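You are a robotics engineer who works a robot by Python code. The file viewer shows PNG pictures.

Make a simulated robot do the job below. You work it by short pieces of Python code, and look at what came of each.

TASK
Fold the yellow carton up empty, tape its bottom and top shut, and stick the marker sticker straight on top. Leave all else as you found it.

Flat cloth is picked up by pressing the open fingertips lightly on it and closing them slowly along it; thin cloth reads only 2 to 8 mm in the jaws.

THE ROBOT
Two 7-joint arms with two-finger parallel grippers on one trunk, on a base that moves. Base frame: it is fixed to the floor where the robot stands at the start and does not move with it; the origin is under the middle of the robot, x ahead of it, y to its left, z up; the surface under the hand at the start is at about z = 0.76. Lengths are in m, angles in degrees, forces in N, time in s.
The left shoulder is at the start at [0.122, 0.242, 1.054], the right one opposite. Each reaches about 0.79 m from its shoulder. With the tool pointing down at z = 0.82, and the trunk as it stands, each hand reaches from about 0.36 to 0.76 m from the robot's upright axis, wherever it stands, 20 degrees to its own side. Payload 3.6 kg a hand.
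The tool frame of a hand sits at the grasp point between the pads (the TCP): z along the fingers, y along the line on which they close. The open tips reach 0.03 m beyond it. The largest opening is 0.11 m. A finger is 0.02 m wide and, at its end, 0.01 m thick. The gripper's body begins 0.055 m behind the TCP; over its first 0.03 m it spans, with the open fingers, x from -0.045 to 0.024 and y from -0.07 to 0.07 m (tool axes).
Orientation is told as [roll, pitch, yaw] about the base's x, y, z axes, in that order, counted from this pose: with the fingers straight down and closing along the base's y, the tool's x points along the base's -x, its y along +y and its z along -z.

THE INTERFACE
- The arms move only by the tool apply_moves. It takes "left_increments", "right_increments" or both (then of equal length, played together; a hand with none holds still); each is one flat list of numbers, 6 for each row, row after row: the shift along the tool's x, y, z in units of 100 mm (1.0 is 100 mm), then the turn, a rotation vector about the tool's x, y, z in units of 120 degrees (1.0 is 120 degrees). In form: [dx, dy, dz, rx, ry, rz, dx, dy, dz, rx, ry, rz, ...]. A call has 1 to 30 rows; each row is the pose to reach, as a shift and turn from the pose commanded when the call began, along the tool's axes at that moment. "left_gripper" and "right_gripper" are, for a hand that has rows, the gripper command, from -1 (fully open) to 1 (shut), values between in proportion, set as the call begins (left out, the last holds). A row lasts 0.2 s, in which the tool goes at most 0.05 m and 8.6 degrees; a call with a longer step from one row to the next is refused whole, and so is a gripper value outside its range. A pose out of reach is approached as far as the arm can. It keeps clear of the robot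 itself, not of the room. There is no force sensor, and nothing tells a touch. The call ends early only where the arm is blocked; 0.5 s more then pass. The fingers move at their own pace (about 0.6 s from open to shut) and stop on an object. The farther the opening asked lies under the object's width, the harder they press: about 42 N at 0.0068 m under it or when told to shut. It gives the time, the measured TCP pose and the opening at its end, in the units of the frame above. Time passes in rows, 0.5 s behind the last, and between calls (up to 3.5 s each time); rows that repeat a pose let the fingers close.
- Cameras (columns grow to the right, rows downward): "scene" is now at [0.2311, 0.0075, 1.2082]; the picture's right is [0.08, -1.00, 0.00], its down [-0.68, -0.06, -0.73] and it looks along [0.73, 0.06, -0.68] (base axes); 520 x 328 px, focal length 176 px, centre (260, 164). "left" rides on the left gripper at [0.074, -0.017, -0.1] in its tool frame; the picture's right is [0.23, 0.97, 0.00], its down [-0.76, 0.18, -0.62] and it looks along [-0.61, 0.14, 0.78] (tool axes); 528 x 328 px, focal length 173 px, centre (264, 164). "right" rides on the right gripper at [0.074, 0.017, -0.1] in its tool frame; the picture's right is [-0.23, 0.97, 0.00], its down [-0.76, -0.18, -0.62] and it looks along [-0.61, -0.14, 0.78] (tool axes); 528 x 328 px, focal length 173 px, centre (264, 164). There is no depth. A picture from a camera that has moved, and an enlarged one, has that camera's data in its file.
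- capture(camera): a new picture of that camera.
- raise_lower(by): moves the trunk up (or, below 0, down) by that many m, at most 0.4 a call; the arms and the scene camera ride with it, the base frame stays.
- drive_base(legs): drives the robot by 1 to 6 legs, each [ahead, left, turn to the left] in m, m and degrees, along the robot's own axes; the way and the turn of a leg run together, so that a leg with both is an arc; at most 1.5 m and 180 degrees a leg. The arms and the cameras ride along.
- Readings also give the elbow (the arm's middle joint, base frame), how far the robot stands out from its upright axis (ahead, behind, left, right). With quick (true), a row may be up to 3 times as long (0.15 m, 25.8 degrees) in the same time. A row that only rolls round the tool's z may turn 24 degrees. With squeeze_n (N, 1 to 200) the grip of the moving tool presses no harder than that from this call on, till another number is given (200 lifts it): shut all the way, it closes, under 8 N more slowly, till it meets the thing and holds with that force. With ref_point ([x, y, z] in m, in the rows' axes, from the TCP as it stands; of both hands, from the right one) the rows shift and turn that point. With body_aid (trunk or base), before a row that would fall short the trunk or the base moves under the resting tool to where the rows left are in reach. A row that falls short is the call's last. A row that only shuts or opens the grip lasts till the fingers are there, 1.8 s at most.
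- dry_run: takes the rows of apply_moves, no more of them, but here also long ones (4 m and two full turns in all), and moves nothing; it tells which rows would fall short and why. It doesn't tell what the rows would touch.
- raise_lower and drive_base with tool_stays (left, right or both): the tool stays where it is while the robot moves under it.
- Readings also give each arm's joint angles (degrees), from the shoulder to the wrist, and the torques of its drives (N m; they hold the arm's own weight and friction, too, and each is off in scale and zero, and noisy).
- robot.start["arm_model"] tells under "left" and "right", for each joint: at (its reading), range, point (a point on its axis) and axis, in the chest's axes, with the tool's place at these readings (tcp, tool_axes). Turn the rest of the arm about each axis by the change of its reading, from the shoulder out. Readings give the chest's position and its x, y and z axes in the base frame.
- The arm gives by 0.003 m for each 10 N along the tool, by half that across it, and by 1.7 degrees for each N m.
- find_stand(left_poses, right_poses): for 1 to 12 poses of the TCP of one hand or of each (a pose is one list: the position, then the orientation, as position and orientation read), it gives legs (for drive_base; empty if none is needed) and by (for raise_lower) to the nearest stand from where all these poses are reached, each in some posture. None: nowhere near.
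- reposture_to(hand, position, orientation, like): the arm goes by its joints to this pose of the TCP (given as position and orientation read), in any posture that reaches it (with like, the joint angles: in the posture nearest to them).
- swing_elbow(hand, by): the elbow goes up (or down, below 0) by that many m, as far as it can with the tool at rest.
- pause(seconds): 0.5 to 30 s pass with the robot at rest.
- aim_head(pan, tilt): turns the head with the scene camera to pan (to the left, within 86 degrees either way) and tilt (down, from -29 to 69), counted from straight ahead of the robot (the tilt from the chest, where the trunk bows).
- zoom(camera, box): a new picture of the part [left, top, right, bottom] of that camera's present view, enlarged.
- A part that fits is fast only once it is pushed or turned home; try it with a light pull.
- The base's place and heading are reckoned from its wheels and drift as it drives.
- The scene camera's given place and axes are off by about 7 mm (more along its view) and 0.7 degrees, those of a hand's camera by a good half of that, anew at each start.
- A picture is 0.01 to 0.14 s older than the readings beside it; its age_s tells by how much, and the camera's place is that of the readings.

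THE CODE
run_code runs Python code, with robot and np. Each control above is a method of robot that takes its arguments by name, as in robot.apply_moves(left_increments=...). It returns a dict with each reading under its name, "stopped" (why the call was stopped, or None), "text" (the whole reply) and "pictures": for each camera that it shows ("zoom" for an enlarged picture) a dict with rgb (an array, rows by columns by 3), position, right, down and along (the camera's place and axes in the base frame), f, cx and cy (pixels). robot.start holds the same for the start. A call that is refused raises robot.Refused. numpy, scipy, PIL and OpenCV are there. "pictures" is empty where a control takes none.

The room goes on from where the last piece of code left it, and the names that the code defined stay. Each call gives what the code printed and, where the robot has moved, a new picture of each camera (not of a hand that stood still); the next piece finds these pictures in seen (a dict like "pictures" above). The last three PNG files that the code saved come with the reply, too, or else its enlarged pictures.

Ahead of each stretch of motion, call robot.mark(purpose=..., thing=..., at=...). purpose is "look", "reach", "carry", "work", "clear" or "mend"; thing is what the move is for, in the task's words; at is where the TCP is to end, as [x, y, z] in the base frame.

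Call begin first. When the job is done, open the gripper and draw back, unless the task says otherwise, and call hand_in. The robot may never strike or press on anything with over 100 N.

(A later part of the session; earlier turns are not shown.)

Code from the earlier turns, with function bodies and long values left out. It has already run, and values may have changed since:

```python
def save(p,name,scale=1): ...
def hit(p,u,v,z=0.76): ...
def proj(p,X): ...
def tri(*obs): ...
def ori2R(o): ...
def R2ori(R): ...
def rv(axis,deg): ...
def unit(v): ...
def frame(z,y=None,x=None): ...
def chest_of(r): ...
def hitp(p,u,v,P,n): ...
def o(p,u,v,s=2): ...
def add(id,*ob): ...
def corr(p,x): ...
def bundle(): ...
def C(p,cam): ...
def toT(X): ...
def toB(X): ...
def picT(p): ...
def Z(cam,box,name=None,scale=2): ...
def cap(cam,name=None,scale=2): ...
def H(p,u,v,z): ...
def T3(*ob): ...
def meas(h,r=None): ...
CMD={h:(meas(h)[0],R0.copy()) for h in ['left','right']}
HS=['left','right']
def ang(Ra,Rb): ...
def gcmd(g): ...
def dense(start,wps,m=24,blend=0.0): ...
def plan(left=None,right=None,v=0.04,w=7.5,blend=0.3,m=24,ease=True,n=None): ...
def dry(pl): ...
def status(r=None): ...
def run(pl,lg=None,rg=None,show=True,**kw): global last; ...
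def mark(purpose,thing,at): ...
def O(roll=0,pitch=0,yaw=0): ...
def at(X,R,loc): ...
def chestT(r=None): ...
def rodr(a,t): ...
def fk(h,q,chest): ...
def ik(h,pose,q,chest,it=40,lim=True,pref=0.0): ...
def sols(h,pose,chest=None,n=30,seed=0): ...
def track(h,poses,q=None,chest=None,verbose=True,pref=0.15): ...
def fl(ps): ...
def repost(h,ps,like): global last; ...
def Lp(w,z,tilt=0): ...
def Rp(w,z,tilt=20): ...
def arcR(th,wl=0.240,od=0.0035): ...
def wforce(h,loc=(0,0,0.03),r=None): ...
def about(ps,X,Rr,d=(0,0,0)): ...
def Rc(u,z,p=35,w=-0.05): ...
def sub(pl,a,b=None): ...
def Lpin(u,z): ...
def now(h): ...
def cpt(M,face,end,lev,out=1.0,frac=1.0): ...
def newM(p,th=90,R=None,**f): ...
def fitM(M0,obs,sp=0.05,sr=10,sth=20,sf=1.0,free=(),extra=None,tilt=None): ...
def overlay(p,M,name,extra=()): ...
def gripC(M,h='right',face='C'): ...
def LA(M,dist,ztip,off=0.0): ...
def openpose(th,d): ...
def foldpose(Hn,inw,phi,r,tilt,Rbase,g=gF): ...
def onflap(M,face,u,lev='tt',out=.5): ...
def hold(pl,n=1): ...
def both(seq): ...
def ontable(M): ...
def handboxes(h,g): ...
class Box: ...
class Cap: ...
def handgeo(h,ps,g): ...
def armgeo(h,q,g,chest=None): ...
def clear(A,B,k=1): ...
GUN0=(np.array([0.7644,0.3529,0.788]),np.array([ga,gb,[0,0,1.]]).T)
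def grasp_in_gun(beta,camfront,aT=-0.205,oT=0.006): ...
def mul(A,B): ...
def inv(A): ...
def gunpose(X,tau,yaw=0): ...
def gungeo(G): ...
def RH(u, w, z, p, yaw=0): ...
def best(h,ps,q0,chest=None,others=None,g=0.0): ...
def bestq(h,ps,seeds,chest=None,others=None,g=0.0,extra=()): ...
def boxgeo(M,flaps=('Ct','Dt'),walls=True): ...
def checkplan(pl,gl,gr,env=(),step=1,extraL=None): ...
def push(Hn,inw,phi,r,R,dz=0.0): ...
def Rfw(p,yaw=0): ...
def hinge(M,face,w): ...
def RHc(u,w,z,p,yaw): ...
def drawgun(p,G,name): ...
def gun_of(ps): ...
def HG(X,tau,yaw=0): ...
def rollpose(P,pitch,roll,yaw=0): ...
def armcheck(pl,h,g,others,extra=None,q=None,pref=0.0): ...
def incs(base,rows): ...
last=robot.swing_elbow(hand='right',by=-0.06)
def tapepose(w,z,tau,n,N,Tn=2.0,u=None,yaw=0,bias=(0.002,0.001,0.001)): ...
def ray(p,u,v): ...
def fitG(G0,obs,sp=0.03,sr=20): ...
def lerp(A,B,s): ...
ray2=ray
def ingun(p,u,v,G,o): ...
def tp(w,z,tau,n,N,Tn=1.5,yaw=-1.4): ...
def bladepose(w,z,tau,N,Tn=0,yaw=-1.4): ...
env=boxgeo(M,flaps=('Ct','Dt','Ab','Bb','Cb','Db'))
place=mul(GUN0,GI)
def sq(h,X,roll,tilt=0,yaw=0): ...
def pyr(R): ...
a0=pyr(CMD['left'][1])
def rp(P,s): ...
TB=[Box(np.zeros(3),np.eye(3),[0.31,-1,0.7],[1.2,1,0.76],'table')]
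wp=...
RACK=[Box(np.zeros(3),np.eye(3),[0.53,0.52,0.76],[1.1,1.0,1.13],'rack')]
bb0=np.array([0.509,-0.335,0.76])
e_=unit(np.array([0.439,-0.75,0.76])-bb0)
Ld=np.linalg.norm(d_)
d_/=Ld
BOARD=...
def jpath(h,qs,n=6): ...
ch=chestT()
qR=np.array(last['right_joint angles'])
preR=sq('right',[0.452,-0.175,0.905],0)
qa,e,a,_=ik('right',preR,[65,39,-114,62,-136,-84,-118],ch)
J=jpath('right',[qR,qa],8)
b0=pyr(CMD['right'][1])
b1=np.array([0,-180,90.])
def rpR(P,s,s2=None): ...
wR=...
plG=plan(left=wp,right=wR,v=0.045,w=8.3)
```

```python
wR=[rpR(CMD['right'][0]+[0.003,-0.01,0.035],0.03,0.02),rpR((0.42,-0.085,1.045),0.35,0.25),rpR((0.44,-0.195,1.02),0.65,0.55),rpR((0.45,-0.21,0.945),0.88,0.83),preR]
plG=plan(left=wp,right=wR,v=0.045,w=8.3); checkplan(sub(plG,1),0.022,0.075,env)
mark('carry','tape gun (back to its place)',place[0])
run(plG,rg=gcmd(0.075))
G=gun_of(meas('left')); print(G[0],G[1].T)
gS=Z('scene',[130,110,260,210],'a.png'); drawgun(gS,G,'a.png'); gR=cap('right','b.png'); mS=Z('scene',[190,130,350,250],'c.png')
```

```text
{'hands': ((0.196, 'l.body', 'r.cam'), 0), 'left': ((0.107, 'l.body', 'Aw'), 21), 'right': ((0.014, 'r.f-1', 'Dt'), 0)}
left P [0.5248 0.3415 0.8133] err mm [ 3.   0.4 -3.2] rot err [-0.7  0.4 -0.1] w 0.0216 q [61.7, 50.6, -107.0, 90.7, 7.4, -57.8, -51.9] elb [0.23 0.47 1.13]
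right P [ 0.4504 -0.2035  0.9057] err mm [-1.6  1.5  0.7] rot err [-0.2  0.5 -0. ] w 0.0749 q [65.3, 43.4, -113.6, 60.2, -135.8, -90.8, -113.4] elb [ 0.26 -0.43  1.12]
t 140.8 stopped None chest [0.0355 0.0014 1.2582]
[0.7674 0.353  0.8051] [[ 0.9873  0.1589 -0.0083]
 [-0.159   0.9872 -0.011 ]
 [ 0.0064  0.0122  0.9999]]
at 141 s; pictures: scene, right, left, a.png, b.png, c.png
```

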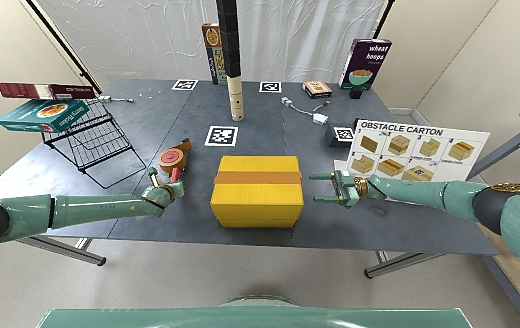

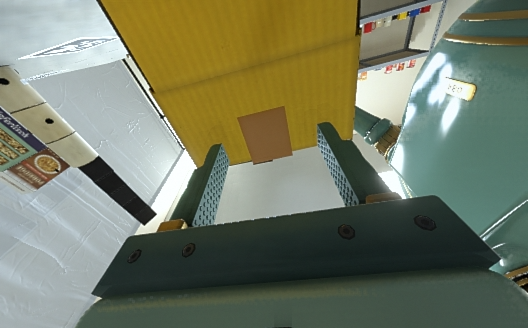

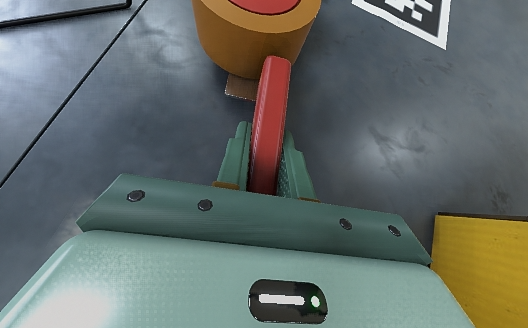

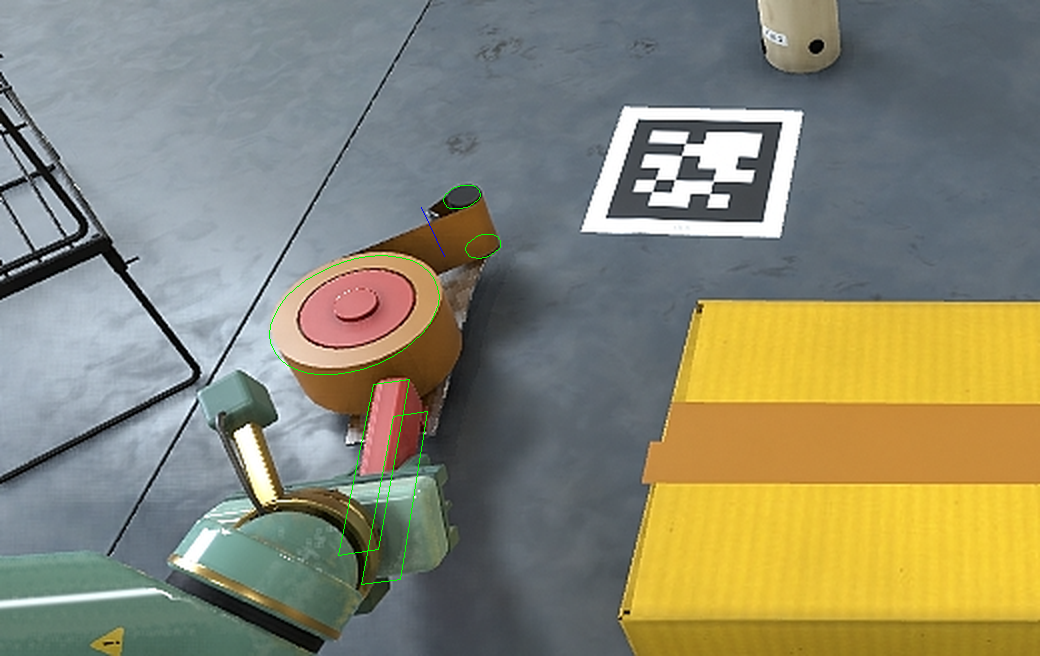

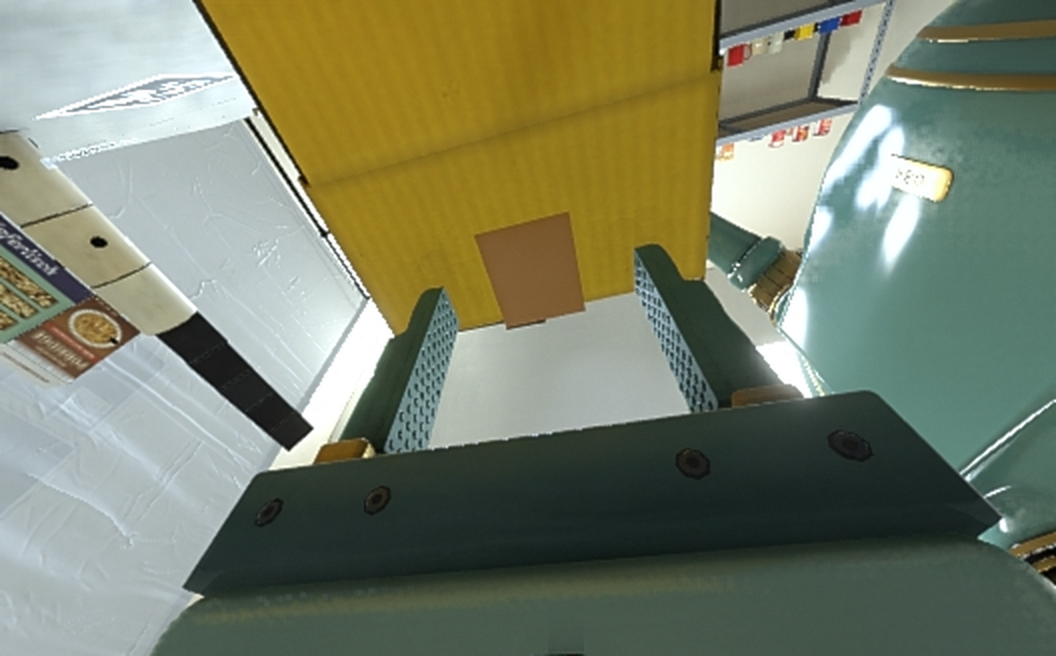

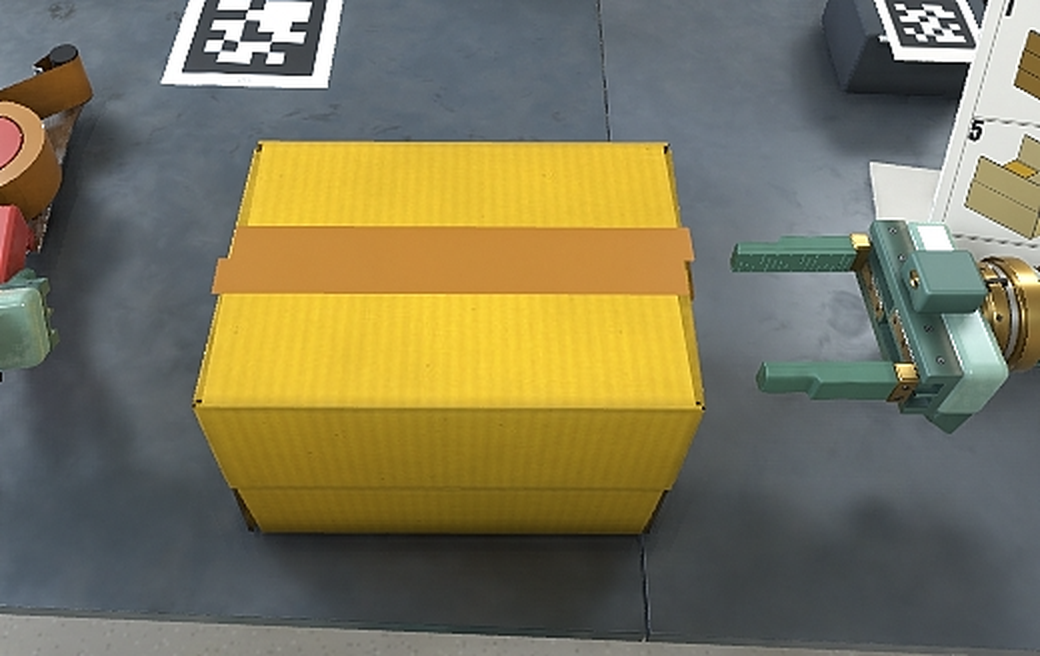

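```python
M=newM([0.447,0.0,0.9],88.5,At=90,Bt=90,Ct=90,Dt=90,Cb=-8,Db=8)
obs=[(mS,259,142,('C','A','tc')),(mS,669,142,('C','B','tc')),(mS,193,406,('D','A','tc')),(mS,705,408,('D','B','tc')),(mS,233,488,('D','A','bc')),(mS,671,489,('D','B','bc')),(mS,262,532,('D','A','bt')),(mS,646,533,('D','B','bt')),(gR,305,186,('B','C','bc')),(gR,716,70,('B','D','bc'))]
M=fitM(M,obs,extra=ontable,free=('Cb','Db'))
env=boxgeo(M,flaps=('Ct','Dt','Ab','Bb','Cb','Db'))
cA=cpt(M,'A',0.5,'tc');cB=cpt(M,'B',0.5,'tc'); print(cA,cB)
Pq,Rq=CMD['left']; dn=(Pq+[-0.003,0,-0.0185],rv([0,1,0],-0.4)@Rq)
run(plan(left=[dn],v=0.012))
G=gun_of(meas('left')); print(G[0],G[1].T,last['left_joint torques'])
preL=sq('left',[cA[0],cA[1]+0.025,0.905],0)
b0=pyr(dn[1]); b1=np.array([0,180,-90.])
wL=[(dn[0]-0.03*dn[1][:,2]+[0,0,0.035],dn[1]),rpR((0.475,0.30,0.925),0.3,0.22),rpR((0.455,0.24,0.95),0.65,0.55),rpR((0.448,0.205,0.935),0.9,0.85),preL]
plL=plan(left=wL,v=0.045,w=8.3)
armcheck(sub(plL,1),'left',0.075,{'box':env,'table':TB,'gun':gungeo(GUN0)}); dry(plL)
```

```text
fit p [ 0.4565 -0.0012  0.9016] rot [ 0.1  0.2 -0.1] th 87.7 {'At': np.float64(90.0), 'Bt': np.float64(90.0), 'Ct': np.float64(90.0), 'Dt': np.float64(90.0), 'Ab': np.float64(0.0), 'Bb': np.float64(0.0), 'Cb': np.float64(-6.0), 'Db': np.float64(4.4)}
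res [1.3 1.3 2.4 0.9 0.4 0.6 1.2 2.7 1.4 0.7]
[0.4571 0.1357 0.9493] [ 0.4564 -0.1312  0.9489]
left P [0.5206 0.3404 0.7954] err mm [ 1.9 -0.7 -2.6] rot err [-0.5 -0.2 -0.4] w 0.0216 q [59.0, 49.1, -106.7, 87.6, 2.8, -56.8, -49.1] elb [0.23 0.46 1.11]
right P [ 0.4487 -0.2035  0.9061] err mm [-3.3  1.5  1.1] rot err [-0.3  0.1 -0. ] w 0.0749 q [65.4, 43.5, -113.5, 60.4, -135.9, -90.6, -113.9] elb [ 0.26 -0.44  1.12]
t 141.8 stopped None chest [0.0353 0.0013 1.2582]
[0.7634 0.3505 0.7914] [[ 0.9881  0.1534  0.0092]
 [-0.1533  0.9881 -0.0101]
 [-0.0106  0.0086  0.9999]] [15.13, 5.23, 8.21, 1.13, -1.09, -1.05, -0.08]
3 [  68   62 -114  110   -9  -58  -69] e 0.000 elb [0.2  0.51 1.17] wr [0.32 0.33 0.98]
7 [  76   68 -121  113  -33  -44  -86] e 0.000 elb [0.18 0.52 1.2 ] wr [0.31 0.35 1.  ]
11 [  77   68 -124  110  -67  -39  -87] e 0.000 elb [0.18 0.52 1.2 ] wr [0.31 0.37 0.99]
15 [  83   65 -130  104  -99  -41  -84] e 0.000 elb [0.2  0.52 1.21] wr [0.33 0.39 0.99]
19 [  83   59 -132   95 -115  -54  -90] e 0.000 elb [0.22 0.5  1.2 ] wr [0.36 0.39 0.97]
23 [  79   52 -130   82 -124  -70 -102] e 0.000 elb [0.25 0.47 1.18] wr [0.4  0.39 0.95]
27 [  70   41 -124   62 -127  -89 -116] e 0.000 elb [0.28 0.43 1.14] wr [0.45 0.38 0.91]
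28 [  69   39 -123   59 -127  -92 -117] e 0.000 elb [0.28 0.42 1.13] wr [0.46 0.38 0.91]
{'box': ((0.023, 'l.f-1', 'Aw'), 28), 'table': ((0.035, 'l.cam', 'table'), 28), 'gun': ((0.009, 'l.cam', 'g.handle'), 28)}
DRY 30 every row is in reach
at 142 s; pictures: scene, right, left
```

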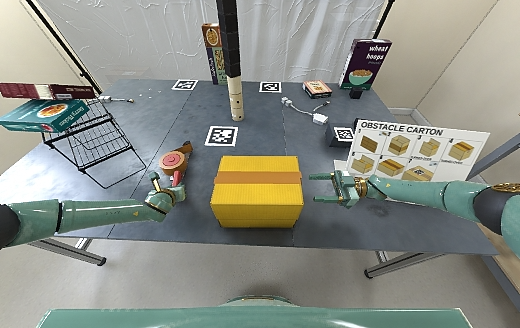

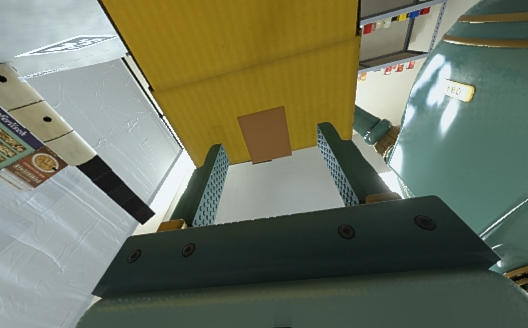

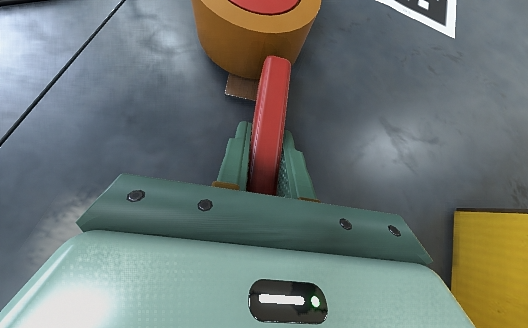

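```python
mark('clear','tape gun',wL[0][0])
run({'left':[CMD['left']]},lg=gcmd(0.075),show=False)
preL=sq('left',[0.451,cA[1]+0.02,0.908],0); wL[-1]=preL
plL=plan(left=wL,right=[CMD['right']]*3+[sq('right',[0.454,-0.165,0.905],0),sq('right',[0.457,cB[1]-0.022,0.904],0)],v=0.045,w=8.4)
print(len(plL['left']))
mark('reach','yellow carton (to turn it over)',preL[0])
run(plL)
gL=cap('left','a.png'); gS=Z('scene',[130,110,260,210],'b.png'); drawgun(gS,GUN0,'b.png'); mS=Z('scene',[160,130,360,250],'c.png')
```

```text
30
left P [0.452  0.1843 0.908 ] err mm [ 1.  -1.5  0. ] rot err [-0.6 -0.2 -0.3] w 0.0745 q [66.6, 40.5, -116.4, 60.4, -133.0, -89.3, -116.2] elb [0.27 0.42 1.13]
right P [ 0.4549 -0.181   0.9044] err mm [-2.1  2.2  0.4] rot err [-0.3  0.1  0. ] w 0.0749 q [65.0, 40.8, -113.2, 59.9, -136.3, -87.9, -115.0] elb [ 0.27 -0.42  1.12]
t 149.1 stopped None chest [0.0332 0.0013 1.2603]
at 149 s; pictures: scene, right, left, a.png, b.png, c.png
```

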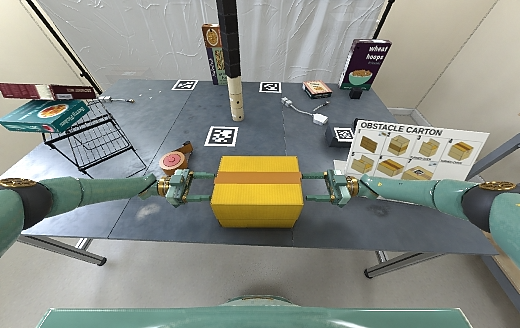

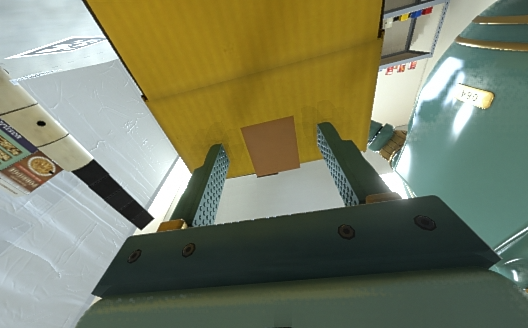

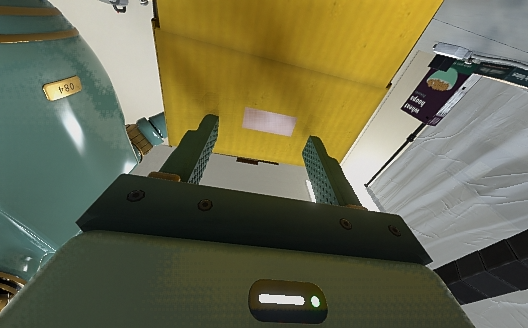

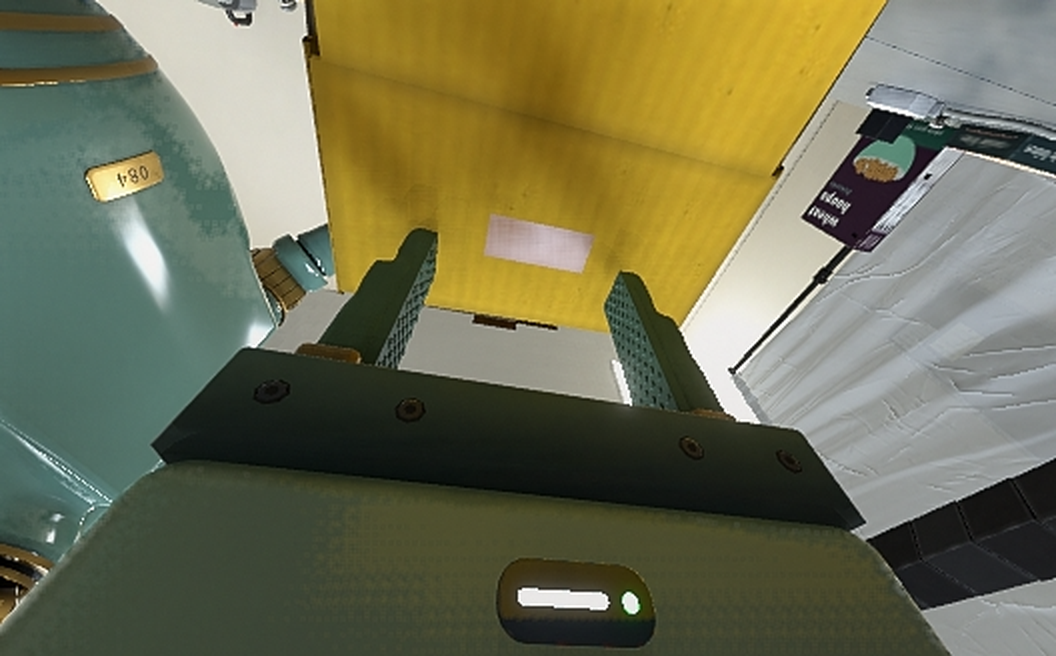

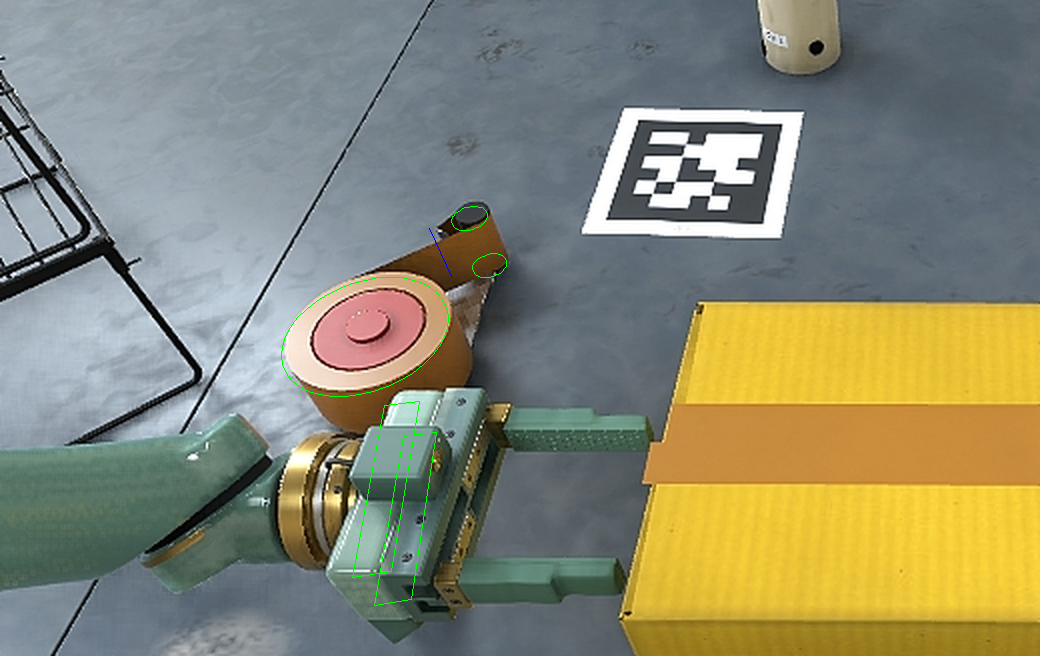

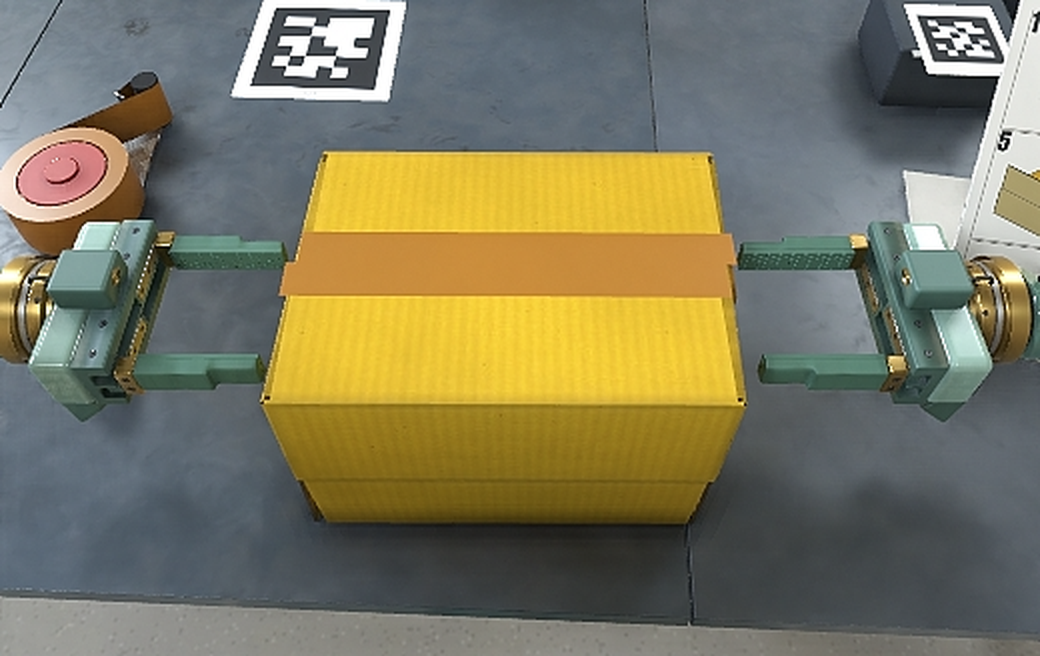

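```python
def onplane(p,u,v,k,val):
    c,d=ray2(p,u,v); return c+d*(val-c[k])/d[k]
print([onplane(gL,u_,v_,1,cA[1]) for u_,v_ in [(490,214),(594,235),(584,273),(484,252),(520,322)]])
Gc0=np.array([0.4567,(cA[1]+cB[1])/2,0.903]); hw=(cA[1]-cB[1])/2
def flip(h,X,th,tilt,ov,yaw=0):
    s=-1 if h=='left' else 1
    Rr=rv([0,0,1],yaw)@rv([0,1,0],th); Rb=Rr@rv([0,0,1],-2.0)@frame([0,s,0],x=[0,0,-1])
    c=np.array(X)+Rr@np.array([0,-s*(hw-ov),0])+0.01*Rb[:,0]
    return at(c,Rb@rv([0,1,0],-tilt),[0.01,0,0.03])
OV=0.004
XF=np.array([0.468,0.02,0.8115])
fs=[(Gc0+[0,0,0.028],4,0),(Gc0+[0.004,0.002,0.056],35,0),([0.465,0.01,0.935],85,4),([0.467,0.016,0.90],130,13),([0.468,0.019,0.852],167,21),(XF+[0,0,0.012],180,24)]
plS=plan(left=[flip('left',Gc0,0,0,-0.004),flip('left',Gc0,0,0,OV)],right=[flip('right',Gc0,0,0,-0.004),flip('right',Gc0,0,0,OV)],v=0.012)
print(flip('left',XF,180,24,OV)[1][:,2],flip('right',XF,180,24,OV)[1][:,2])
sv=dict(CMD); CMD['left']=plS['left'][-1]; CMD['right']=plS['right'][-1]
plF=plan(left=[flip('left',X,t,ti,OV) for X,t,ti in fs],right=[flip('right',X,t,ti,OV) for X,t,ti in fs],v=0.025,w=8.0,blend=0.3)
CMD.update(sv)
print(len(plF['left']),'gap spread',np.ptp([np.linalg.norm((a_[0]+a_[1]@[0.01,0,0.03])-(b_[0]+b_[1]@[0.01,0,0.03])) for a_,b_ in zip(plF['left'],plF['right'])]))
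fin={h:plF[h]+[flip(h,XF,180,24,OV),flip(h,XF,180,24,-0.02)] for h in HS}
armcheck(fin,'left',0.075,{'table':TB,'gun':gungeo(GUN0)}); armcheck(fin,'right',0.075,{'table':TB,'board':BOARD}); dry(fin)
```

```text
[array([0.4346, 0.1357, 0.8946]), array([0.4815, 0.1357, 0.8936]), array([0.4835, 0.1357, 0.9131]), array([0.4346, 0.1357, 0.913 ]), array([0.4596, 0.1357, 0.9497])]
[ 0.0319 -0.913  -0.4067] [-0.0319  0.913  -0.4067]
25 gap spread 0.00018497254250804396
3 [  75   41 -121   68 -132  -85  -93] e 0.000 elb [0.28 0.43 1.16] wr [0.47 0.35 0.95]
7 [  76   41 -125   68 -126  -85  -65] e 0.000 elb [0.28 0.43 1.16] wr [0.46 0.36 0.94]
11 [  75   40 -128   68 -121  -84  -39] e 0.000 elb [0.28 0.43 1.16] wr [0.45 0.36 0.93]
15 [  78   41 -134   73 -118  -75  -18] e 0.000 elb [0.28 0.43 1.16] wr [0.43 0.36 0.92]
19 [  82   39 -142   74 -117  -67    7] e 0.000 elb [0.3  0.42 1.18] wr [0.43 0.36 0.93]
23 [  81   31 -147   64 -123  -67   44] e 0.000 elb [0.31 0.39 1.17] wr [0.46 0.36 0.92]
26 [  77   30 -147   55 -124  -73   52] e 0.000 elb [0.31 0.39 1.15] wr [0.46 0.38 0.9 ]
{'table': ((0.043, 'l.f-1', 'table'), 25), 'gun': ((0.021, 'l.conn', 'g.handle'), 26)}
3 [  74   44 -118   74 -136  -75  -97] e 0.000 elb [ 0.27 -0.44  1.16] wr [ 0.45 -0.35  0.95]
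7 [  77   43 -124   74 -131  -75  -69] e 0.000 elb [ 0.28 -0.44  1.17] wr [ 0.45 -0.34  0.95]
11 [  77   41 -128   73 -126  -74  -42] e 0.000 elb [ 0.29 -0.43  1.17] wr [ 0.45 -0.34  0.94]
15 [  80   40 -133   76 -122  -67  -20] e 0.000 elb [ 0.29 -0.42  1.17] wr [ 0.44 -0.33  0.94]
19 [  83   35 -141   75 -121  -62    8] e 0.000 elb [ 0.31 -0.4   1.18] wr [ 0.44 -0.33  0.94]
23 [  81   26 -147   62 -124  -66   46] e 0.000 elb [ 0.32 -0.36  1.16] wr [ 0.47 -0.32  0.92]
26 [  77   26 -147   54 -125  -73   53] e 0.000 elb [ 0.32 -0.36  1.14] wr [ 0.48 -0.34  0.9 ]
{'table': ((0.043, 'r.f-1', 'table'), 25), 'board': ((0.04, 'r.wrist', 'board'), 26)}
DRY 27 every row is in reach
at 149 s; pictures: scene
```

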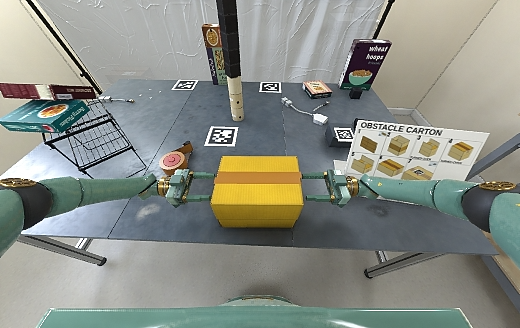

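```python
mark('reach','yellow carton (grip both end walls)',plS['left'][-1][0])
run(plS)
print(last['left_joint torques'],last['right_joint torques'])
mS=Z('scene',[160,130,360,250],'c.png')
```

```text
left P [0.4601 0.1661 0.9045] err mm [2.3 4.3 1.5] rot err [-0.6 -0.1 -0.1] w 0.0749 q [66.1, 36.5, -116.0, 56.3, -133.2, -90.7, -114.1] elb [0.28 0.4  1.12]
right P [ 0.4522 -0.1607  0.9053] err mm [-3.5 -3.4  2.3] rot err [-0.2  0.1 -0.2] w 0.0749 q [64.8, 40.9, -112.9, 64.5, -136.9, -80.6, -119.8] elb [ 0.27 -0.42  1.12]
t 150.2 stopped None chest [0.0329 0.001  1.2604]
[14.42, -2.59, 6.57, 2.14, 0.48, 0.09, -0.02] [12.11, -3.47, 4.52, 3.01, 0.08, -0.34, -0.08]
at 150 s; pictures: scene, right, left, c.png
```

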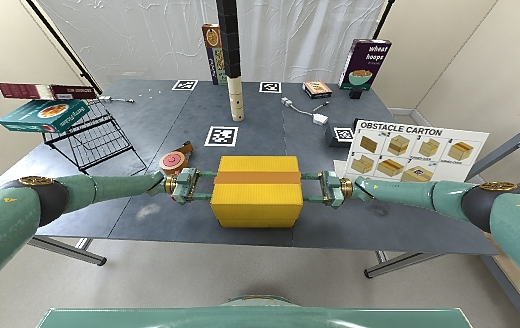

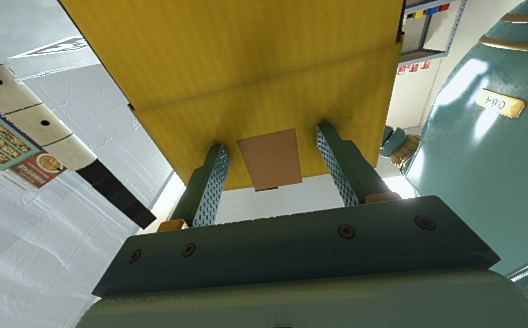

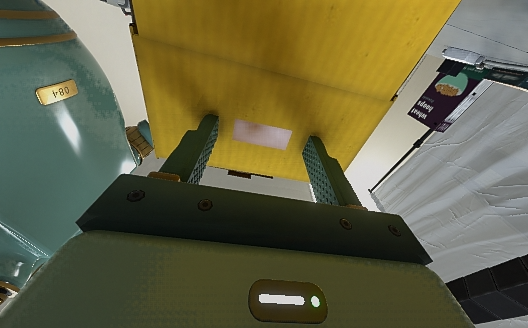

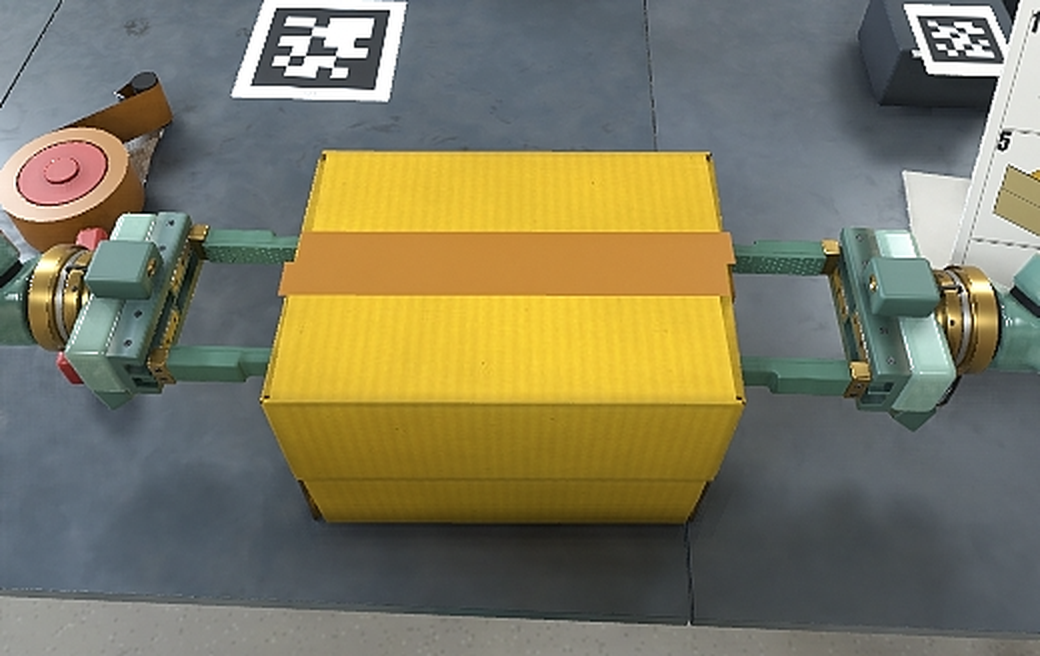

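```python
OV2=0.0052
plF=plan(left=[flip('left',X,t,ti,OV2) for X,t,ti in fs],right=[flip('right',X,t,ti,OV2) for X,t,ti in fs],v=0.022,w=7.5,blend=0.3)
print(len(plF['left']))
mark('carry','yellow carton (turn it over)',plF['left'][-1][0])
run(plF)
mS=Z('scene',[160,120,360,250],'a.png'); gL=cap('left','b.png'); gR=cap('right','c.png')
```

```text
26
left P [0.4669 0.1855 0.8351] err mm [ 0.   5.7 -1.5] rot err [-0.3 -0.2 -0.7] w 0.075 q [76.3, 34.4, -135.8, 61.3, -137.8, -65.6, 54.0] elb [0.3  0.4  1.15]
right P [ 0.4672 -0.1457  0.8385] err mm [-1.9 -6.   1.9] rot err [-0.6  0.1 -0.7] w 0.0752 q [78.7, 29.6, -139.3, 62.8, -135.6, -62.6, 52.8] elb [ 0.32 -0.38  1.15]
t 155.9 stopped None chest [0.0348 0.0018 1.257 ]
at 156 s; pictures: scene, right, left, a.png, b.png, c.png
```

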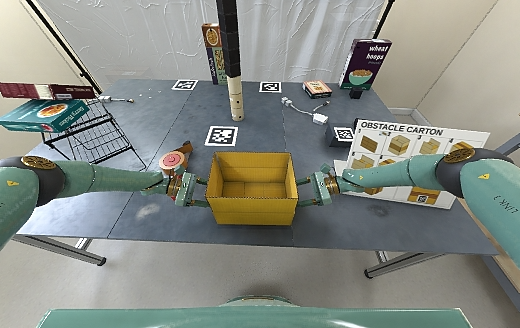

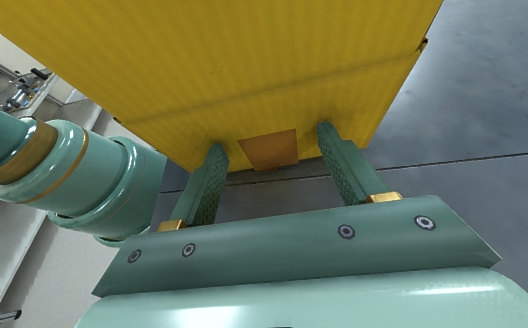

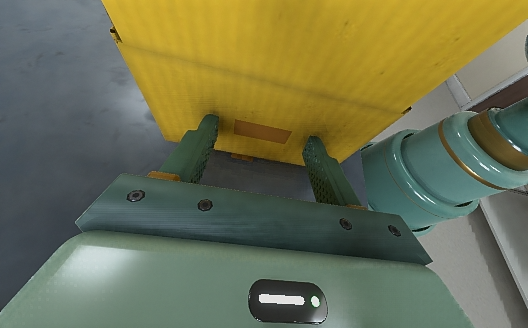

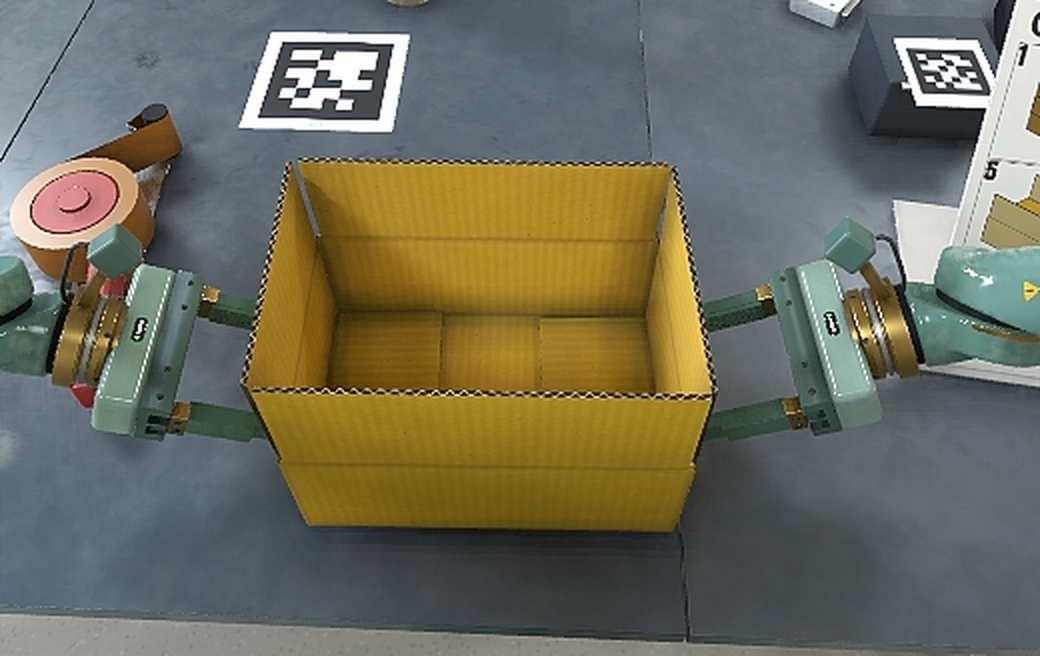

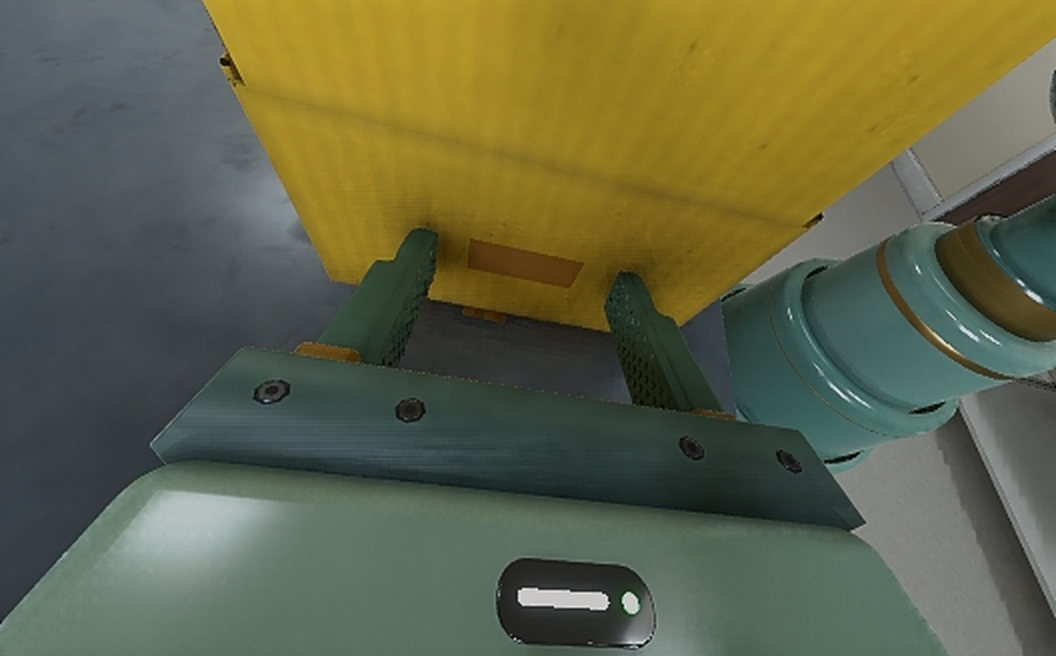

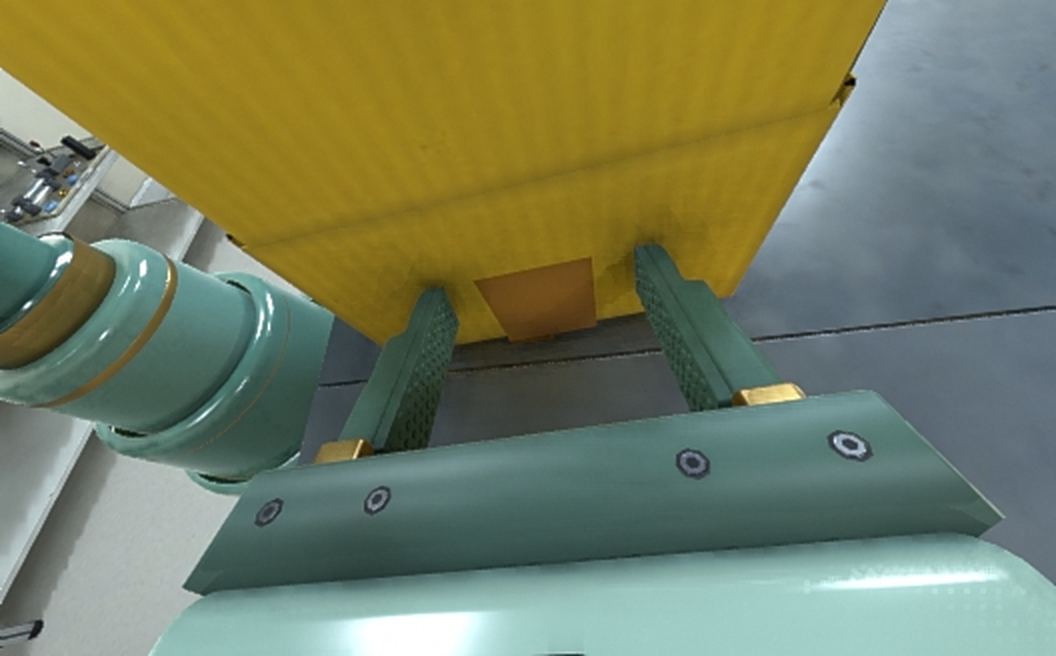

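```python
M=newM([0.468,0.02,0.826],92.3,Ab=90,Bb=90,Cb=90,Db=90,Ct=5,Dt=-5)
obs=[(mS,279,462,('D','A','tc')),(mS,694,466,('D','B','tc')),(mS,307,526,('D','A','bc')),(mS,676,531,('D','B','bc')),(mS,252,392,('D','A','tt',.5)),(mS,711,397,('D','B','tt',.5)),(mS,298,160,('C','A','tt',.5)),(mS,670,164,('C','B','tt',.5)),
(mS,289,165,('A','C','tt',.5)),(mS,244,383,('A','D','tt',.5)),(mS,677,168,('B','C','tt',.5)),(mS,717,392,('B','D','tt',.5)),(gL,243,88,('A','C','tcf')),(gL,806,226,('A','D','tcf')),(gR,245,247,('B','D','tcf')),(gR,832,106,('B','C','tcf'))]
M=fitM(M,obs,free=('At','Bt','Ct','Dt'))
overlay(mS,M,'a.png')
GI=grasp_in_gun(60,True,aT=-0.2485,oT=0.004)
for dzc in (0,-0.09):
    c=chestT(); c=(c[0]+[0,0,dzc],c[1]); print('trunk',dzc)
    q=np.array([129,-16,-112,81,119,-77,117.])
    for X,tau in [((0.468,-0.14,0.83),90),((0.468,-0.125,0.82),90),((0.468,-0.08,0.88),78),((0.468,0.05,0.88),62),((0.468,0.15,0.88),52),((0.468,0.167,0.82),45),((0.468,0.175,0.82),70)]:
        for _ in range(3): q,e,a,pts=ik('left',HG(X,tau),q,c,it=30)
        print(tau,np.round(q).astype(int),'%.3f'%e,np.round(pts[3],2),np.round(pts[5],2))
```

```text
fit p [0.4668 0.0234 0.8282] rot [-0.3  0.2 -1. ] th 92.0 {'At': np.float64(-1.0), 'Bt': np.float64(0.3), 'Ct': np.float64(3.5), 'Dt': np.float64(-1.3), 'Ab': np.float64(90.0), 'Bb': np.float64(90.0), 'Cb': np.float64(90.0), 'Db': np.float64(90.0)}
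res [0.8 1.7 1.9 2.1 0.7 1.  0.4 0.6 1.5 0.5 1.2 1.5 0.8 0.4 1.3 1.6]
trunk 0
90 [ 117  -23 -115   72  111  -79  120] 0.000 [0.32 0.1  1.34] [ 0.37 -0.17  1.24]
90 [ 117  -21 -117   76  109  -77  122] 0.000 [0.32 0.11 1.35] [ 0.37 -0.15  1.23]
78 [ 125    5 -114  105   99  -67  127] 0.000 [0.33 0.24 1.4 ] [ 0.37 -0.02  1.29]
62 [ 123   51 -122  128   79  -47  110] 0.000 [0.25 0.47 1.34] [0.37 0.22 1.26]
52 [ 125   78 -130  121  107  -37   56] 0.000 [0.14 0.54 1.28] [0.37 0.38 1.22]
45 [ 109   80 -128  110  136  -25   12] 0.000 [0.13 0.55 1.25] [0.37 0.44 1.13]
70 [ 130   59 -140  127   76  -42   95] 0.000 [0.21 0.5  1.34] [0.37 0.29 1.22]
trunk -0.09
90 [ 128  -22 -112   70  125  -83  113] 0.000 [0.29 0.1  1.31] [ 0.37 -0.17  1.24]
90 [ 128  -19 -113   75  122  -81  115] 0.000 [0.3  0.12 1.31] [ 0.37 -0.15  1.23]
78 [ 135    6 -109  100  116  -71  117] 0.000 [0.3  0.25 1.36] [ 0.37 -0.02  1.29]
62 [ 132   52 -114  125  103  -57  100] 0.000 [0.23 0.47 1.28] [0.37 0.22 1.26]
52 [ 128   79 -114  121  120  -55   63] 0.000 [0.13 0.55 1.2 ] [0.37 0.38 1.22]
45 [ 117   85 -119  115  129  -42   36] 0.000 [0.11 0.55 1.17] [0.37 0.44 1.13]
70 [ 128   65 -117  127  101  -63   87] 0.000 [0.19 0.52 1.24] [0.37 0.29 1.22]
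at 156 s; pictures: a.png
```

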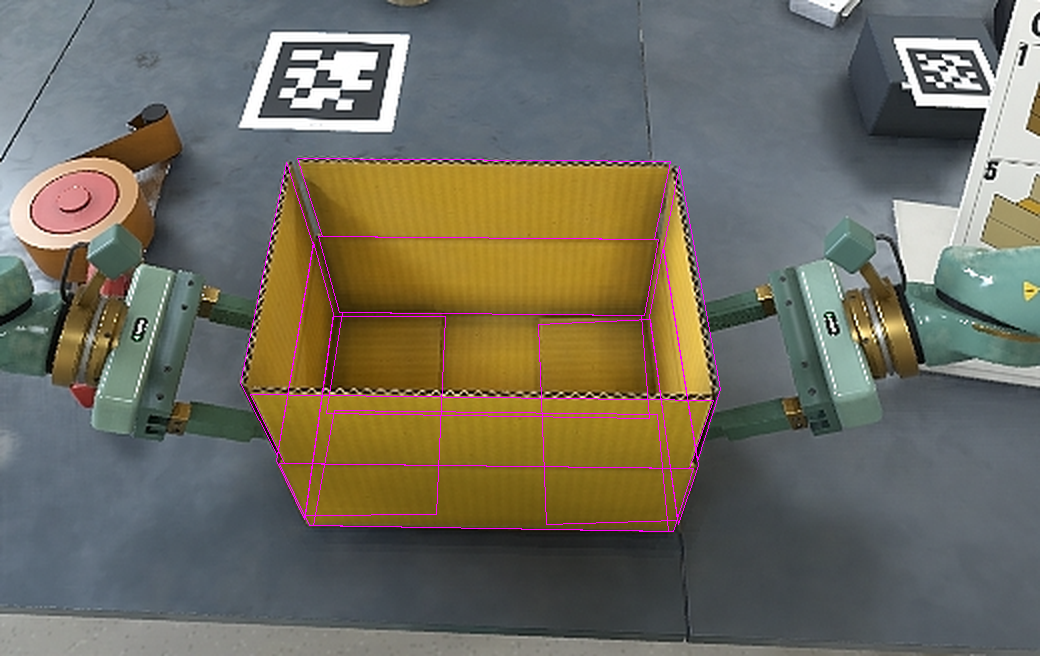

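```python
XF2=np.array([0.468,0.02,0.8115+0.012-0.0142])
dnL=flip('left',XF2,180,24,OV2,yaw=1.0); dnR=flip('right',XF2,180,24,OV2,yaw=1.0)
M2=newM([0.467,0.0234,0.8145],92,Ab=90,Bb=90,Cb=90,Db=90,Ct=3.5,Dt=-1.3)
HA=cpt(M2,'A',0.5,'tc',0);HB=cpt(M2,'B',0.5,'tc',0); print(HA,HB)
inA=rv([0,0,1],2)@np.array([0,-1.,0])
def Rin(h,p): return rollpose((0,0,0),p,0,(-90 if h=='left' else 90)+2)[1]
def both2(seq,dz=0): return [push(HA,inA,ph,r_,Rin('left',p),dz) for ph,r_,p in seq],[push(HB,-inA,ph,r_,Rin('right',p),dz) for ph,r_,p in seq]
seqS=[(-6,0.066,24),(10,0.068,25),(30,0.068,27),(50,0.067,30),(70,0.066,33),(90,0.065,37),(112,0.065,43),(133,0.065,50)]
Ls,Rs=both2(seqS)
relL=flip('left',XF2+[0,0,0.002],180,24,-0.008,yaw=1.0); relR=flip('right',XF2+[0,0,0.002],180,24,-0.008,yaw=1.0)
plT=plan(left=[dnL,relL]+Ls,right=[dnR,relR]+Rs,v=0.02,m=8,blend=0.1)
LF=boxgeo(M2,flaps=('Ct','Dt'),walls=False)
armcheck(plT,'left',0.075,{'long':LF,'gun':gungeo(GUN0)}); armcheck(plT,'right',0.075,{'long':LF,'board':BOARD}); checkplan(plT,0.075,0.075); dry(plT)
```

```text
[0.4671 0.1503 0.862 ] [ 0.4671 -0.1097  0.862 ]
3 [  82   39 -138   70 -139  -61   53] e 0.000 elb [0.3  0.42 1.18] wr [0.46 0.37 0.94]
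7 [  96   44 -142   84 -143  -56   58] e 0.000 elb [0.29 0.45 1.24] wr [0.46 0.36 1.02]
11 [  96   34 -142   87 -145  -39   54] e 0.000 elb [0.32 0.4  1.24] wr [0.46 0.28 1.02]
15 [  96   23 -147   84 -156  -24   63] e 0.012 elb [0.35 0.35 1.24] wr [0.47 0.23 1.  ]
{'long': ((0.015, 'l.body', 'Ct'), 15), 'gun': ((0.028, 'l.conn', 'g.handle'), 1)}
3 [  83   32 -140   66 -137  -64   55] e 0.000 elb [ 0.32 -0.39  1.18] wr [ 0.48 -0.33  0.94]
7 [  97   37 -144   82 -140  -57   57] e 0.000 elb [ 0.31 -0.41  1.24] wr [ 0.47 -0.32  1.02]
11 [  97   27 -144   85 -141  -40   53] e 0.000 elb [ 0.34 -0.37  1.24] wr [ 0.47 -0.24  1.02]
15 [  96   17 -147   82 -155  -25   63] e 0.014 elb [ 0.36 -0.31  1.23] wr [ 0.47 -0.19  1.  ]
{'long': ((0.015, 'r.body', 'Ct'), 14), 'board': ((0.038, 'r.wrist', 'board'), 1)}
{'hands': ((0.117, 'l.f-1', 'r.f1'), 13)}
DRY 16 every row is in reach
at 156 s; pictures: scene
```

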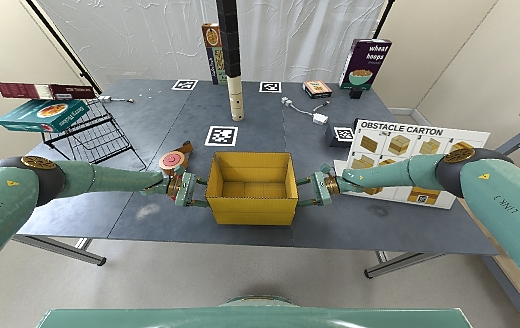

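```python
seqS=[(-8,0.066,24),(10,0.068,25),(30,0.068,26),(50,0.067,28),(70,0.066,31),(90,0.065,35),(110,0.065,40),(129,0.066,45)]
Ls,Rs=both2(seqS)
mark('carry','yellow carton (set it down)',dnL[0])
run(plan(left=[dnL],right=[dnR],v=0.008))
pl=plan(left=[relL,(Ls[0][0]+[0,0.002,-0.02],Ls[0][1]),Ls[0]],right=[relR,(Rs[0][0]+[0,-0.002,-0.02],Rs[0][1]),Rs[0]],v=0.025,blend=0.15)
print(np.round([p_[0] for p_ in pl['left']],3))
mark('reach','short flaps of the yellow carton',Ls[0][0])
run(pl)
mS=Z('scene',[160,120,360,250],'a.png'); overlay(mS,M2,'a.png')
```

```text
left P [0.4641 0.184  0.8225] err mm [-0.1  4.3  0.1] rot err [-0.2 -0.2 -0.7] w 0.075 q [73.8, 33.6, -135.0, 59.2, -136.9, -65.5, 53.0] elb [0.3  0.4  1.14]
right P [ 0.4703 -0.1454  0.8237] err mm [-1.6 -5.7  1.3] rot err [-0.4  0.2 -0.8] w 0.0752 q [75.5, 27.3, -138.6, 56.5, -134.9, -66.7, 54.8] elb [ 0.32 -0.36  1.14]
t 156.9 stopped None chest [0.0348 0.0018 1.257 ]
[[0.464 0.191 0.824]
 [0.464 0.194 0.845]
 [0.465 0.195 0.866]
 [0.465 0.196 0.887]
 [0.465 0.197 0.908]
 [0.465 0.197 0.929]
 [0.465 0.196 0.938]]
left P [0.4675 0.1947 0.9384] err mm [ 2.  -0.8  0.1] rot err [-0.4 -0.1  0.1] w 0.0747 q [95.4, 44.4, -141.5, 82.8, -142.9, -57.6, 57.6] elb [0.29 0.45 1.23]
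right P [ 0.4654 -0.1518  0.9387] err mm [-3.2  3.2  0.4] rot err [-0.5  0.2 -0.2] w 0.0748 q [96.1, 38.6, -142.1, 83.0, -142.2, -55.9, 57.6] elb [ 0.31 -0.42  1.24]
t 158.7 stopped None chest [0.0349 0.0019 1.2574]
at 159 s; pictures: scene, right, left, a.png
```

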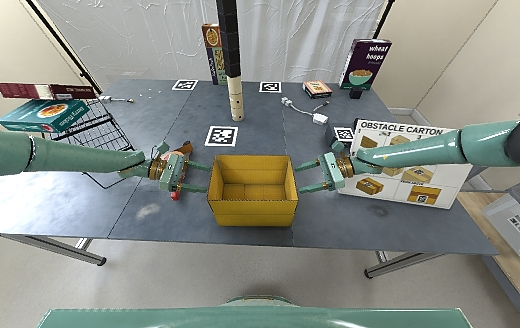

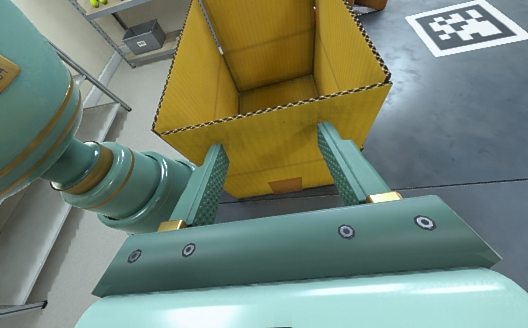

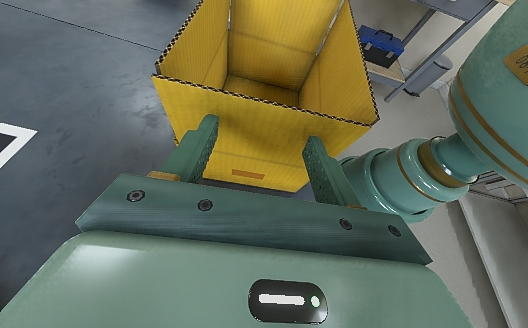

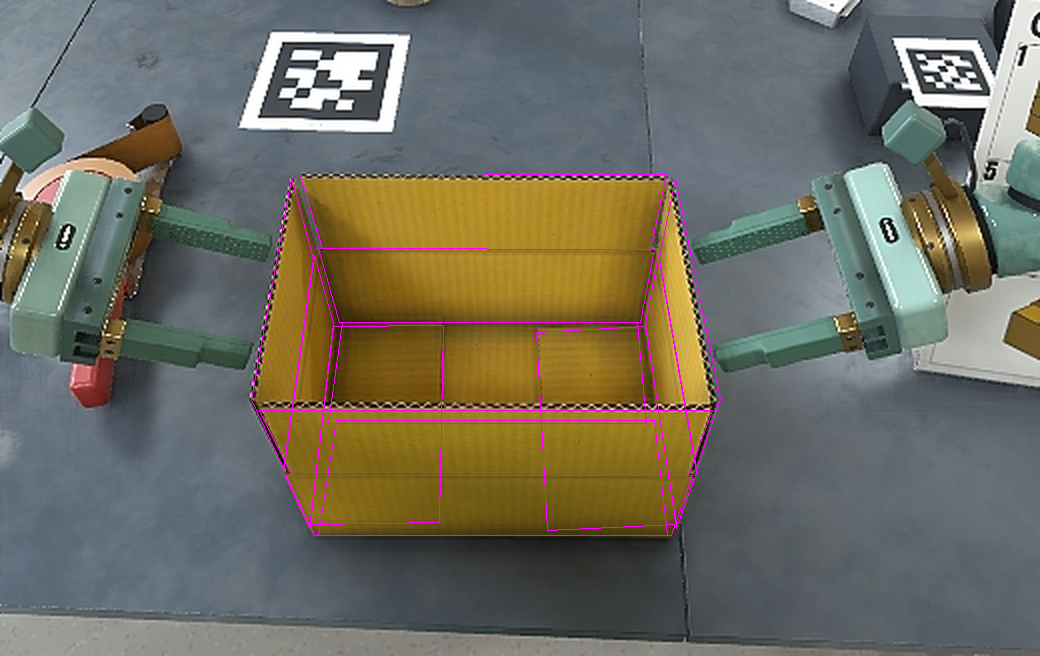

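```python
za=Z('left',[125,45,213,100],'a.png'); zb=Z('right',[345,50,433,105],'b.png'); zs=Z('scene',[335,112,485,215],'c.png')
```

```text
at 159 s; pictures: a.png, b.png, c.png
```

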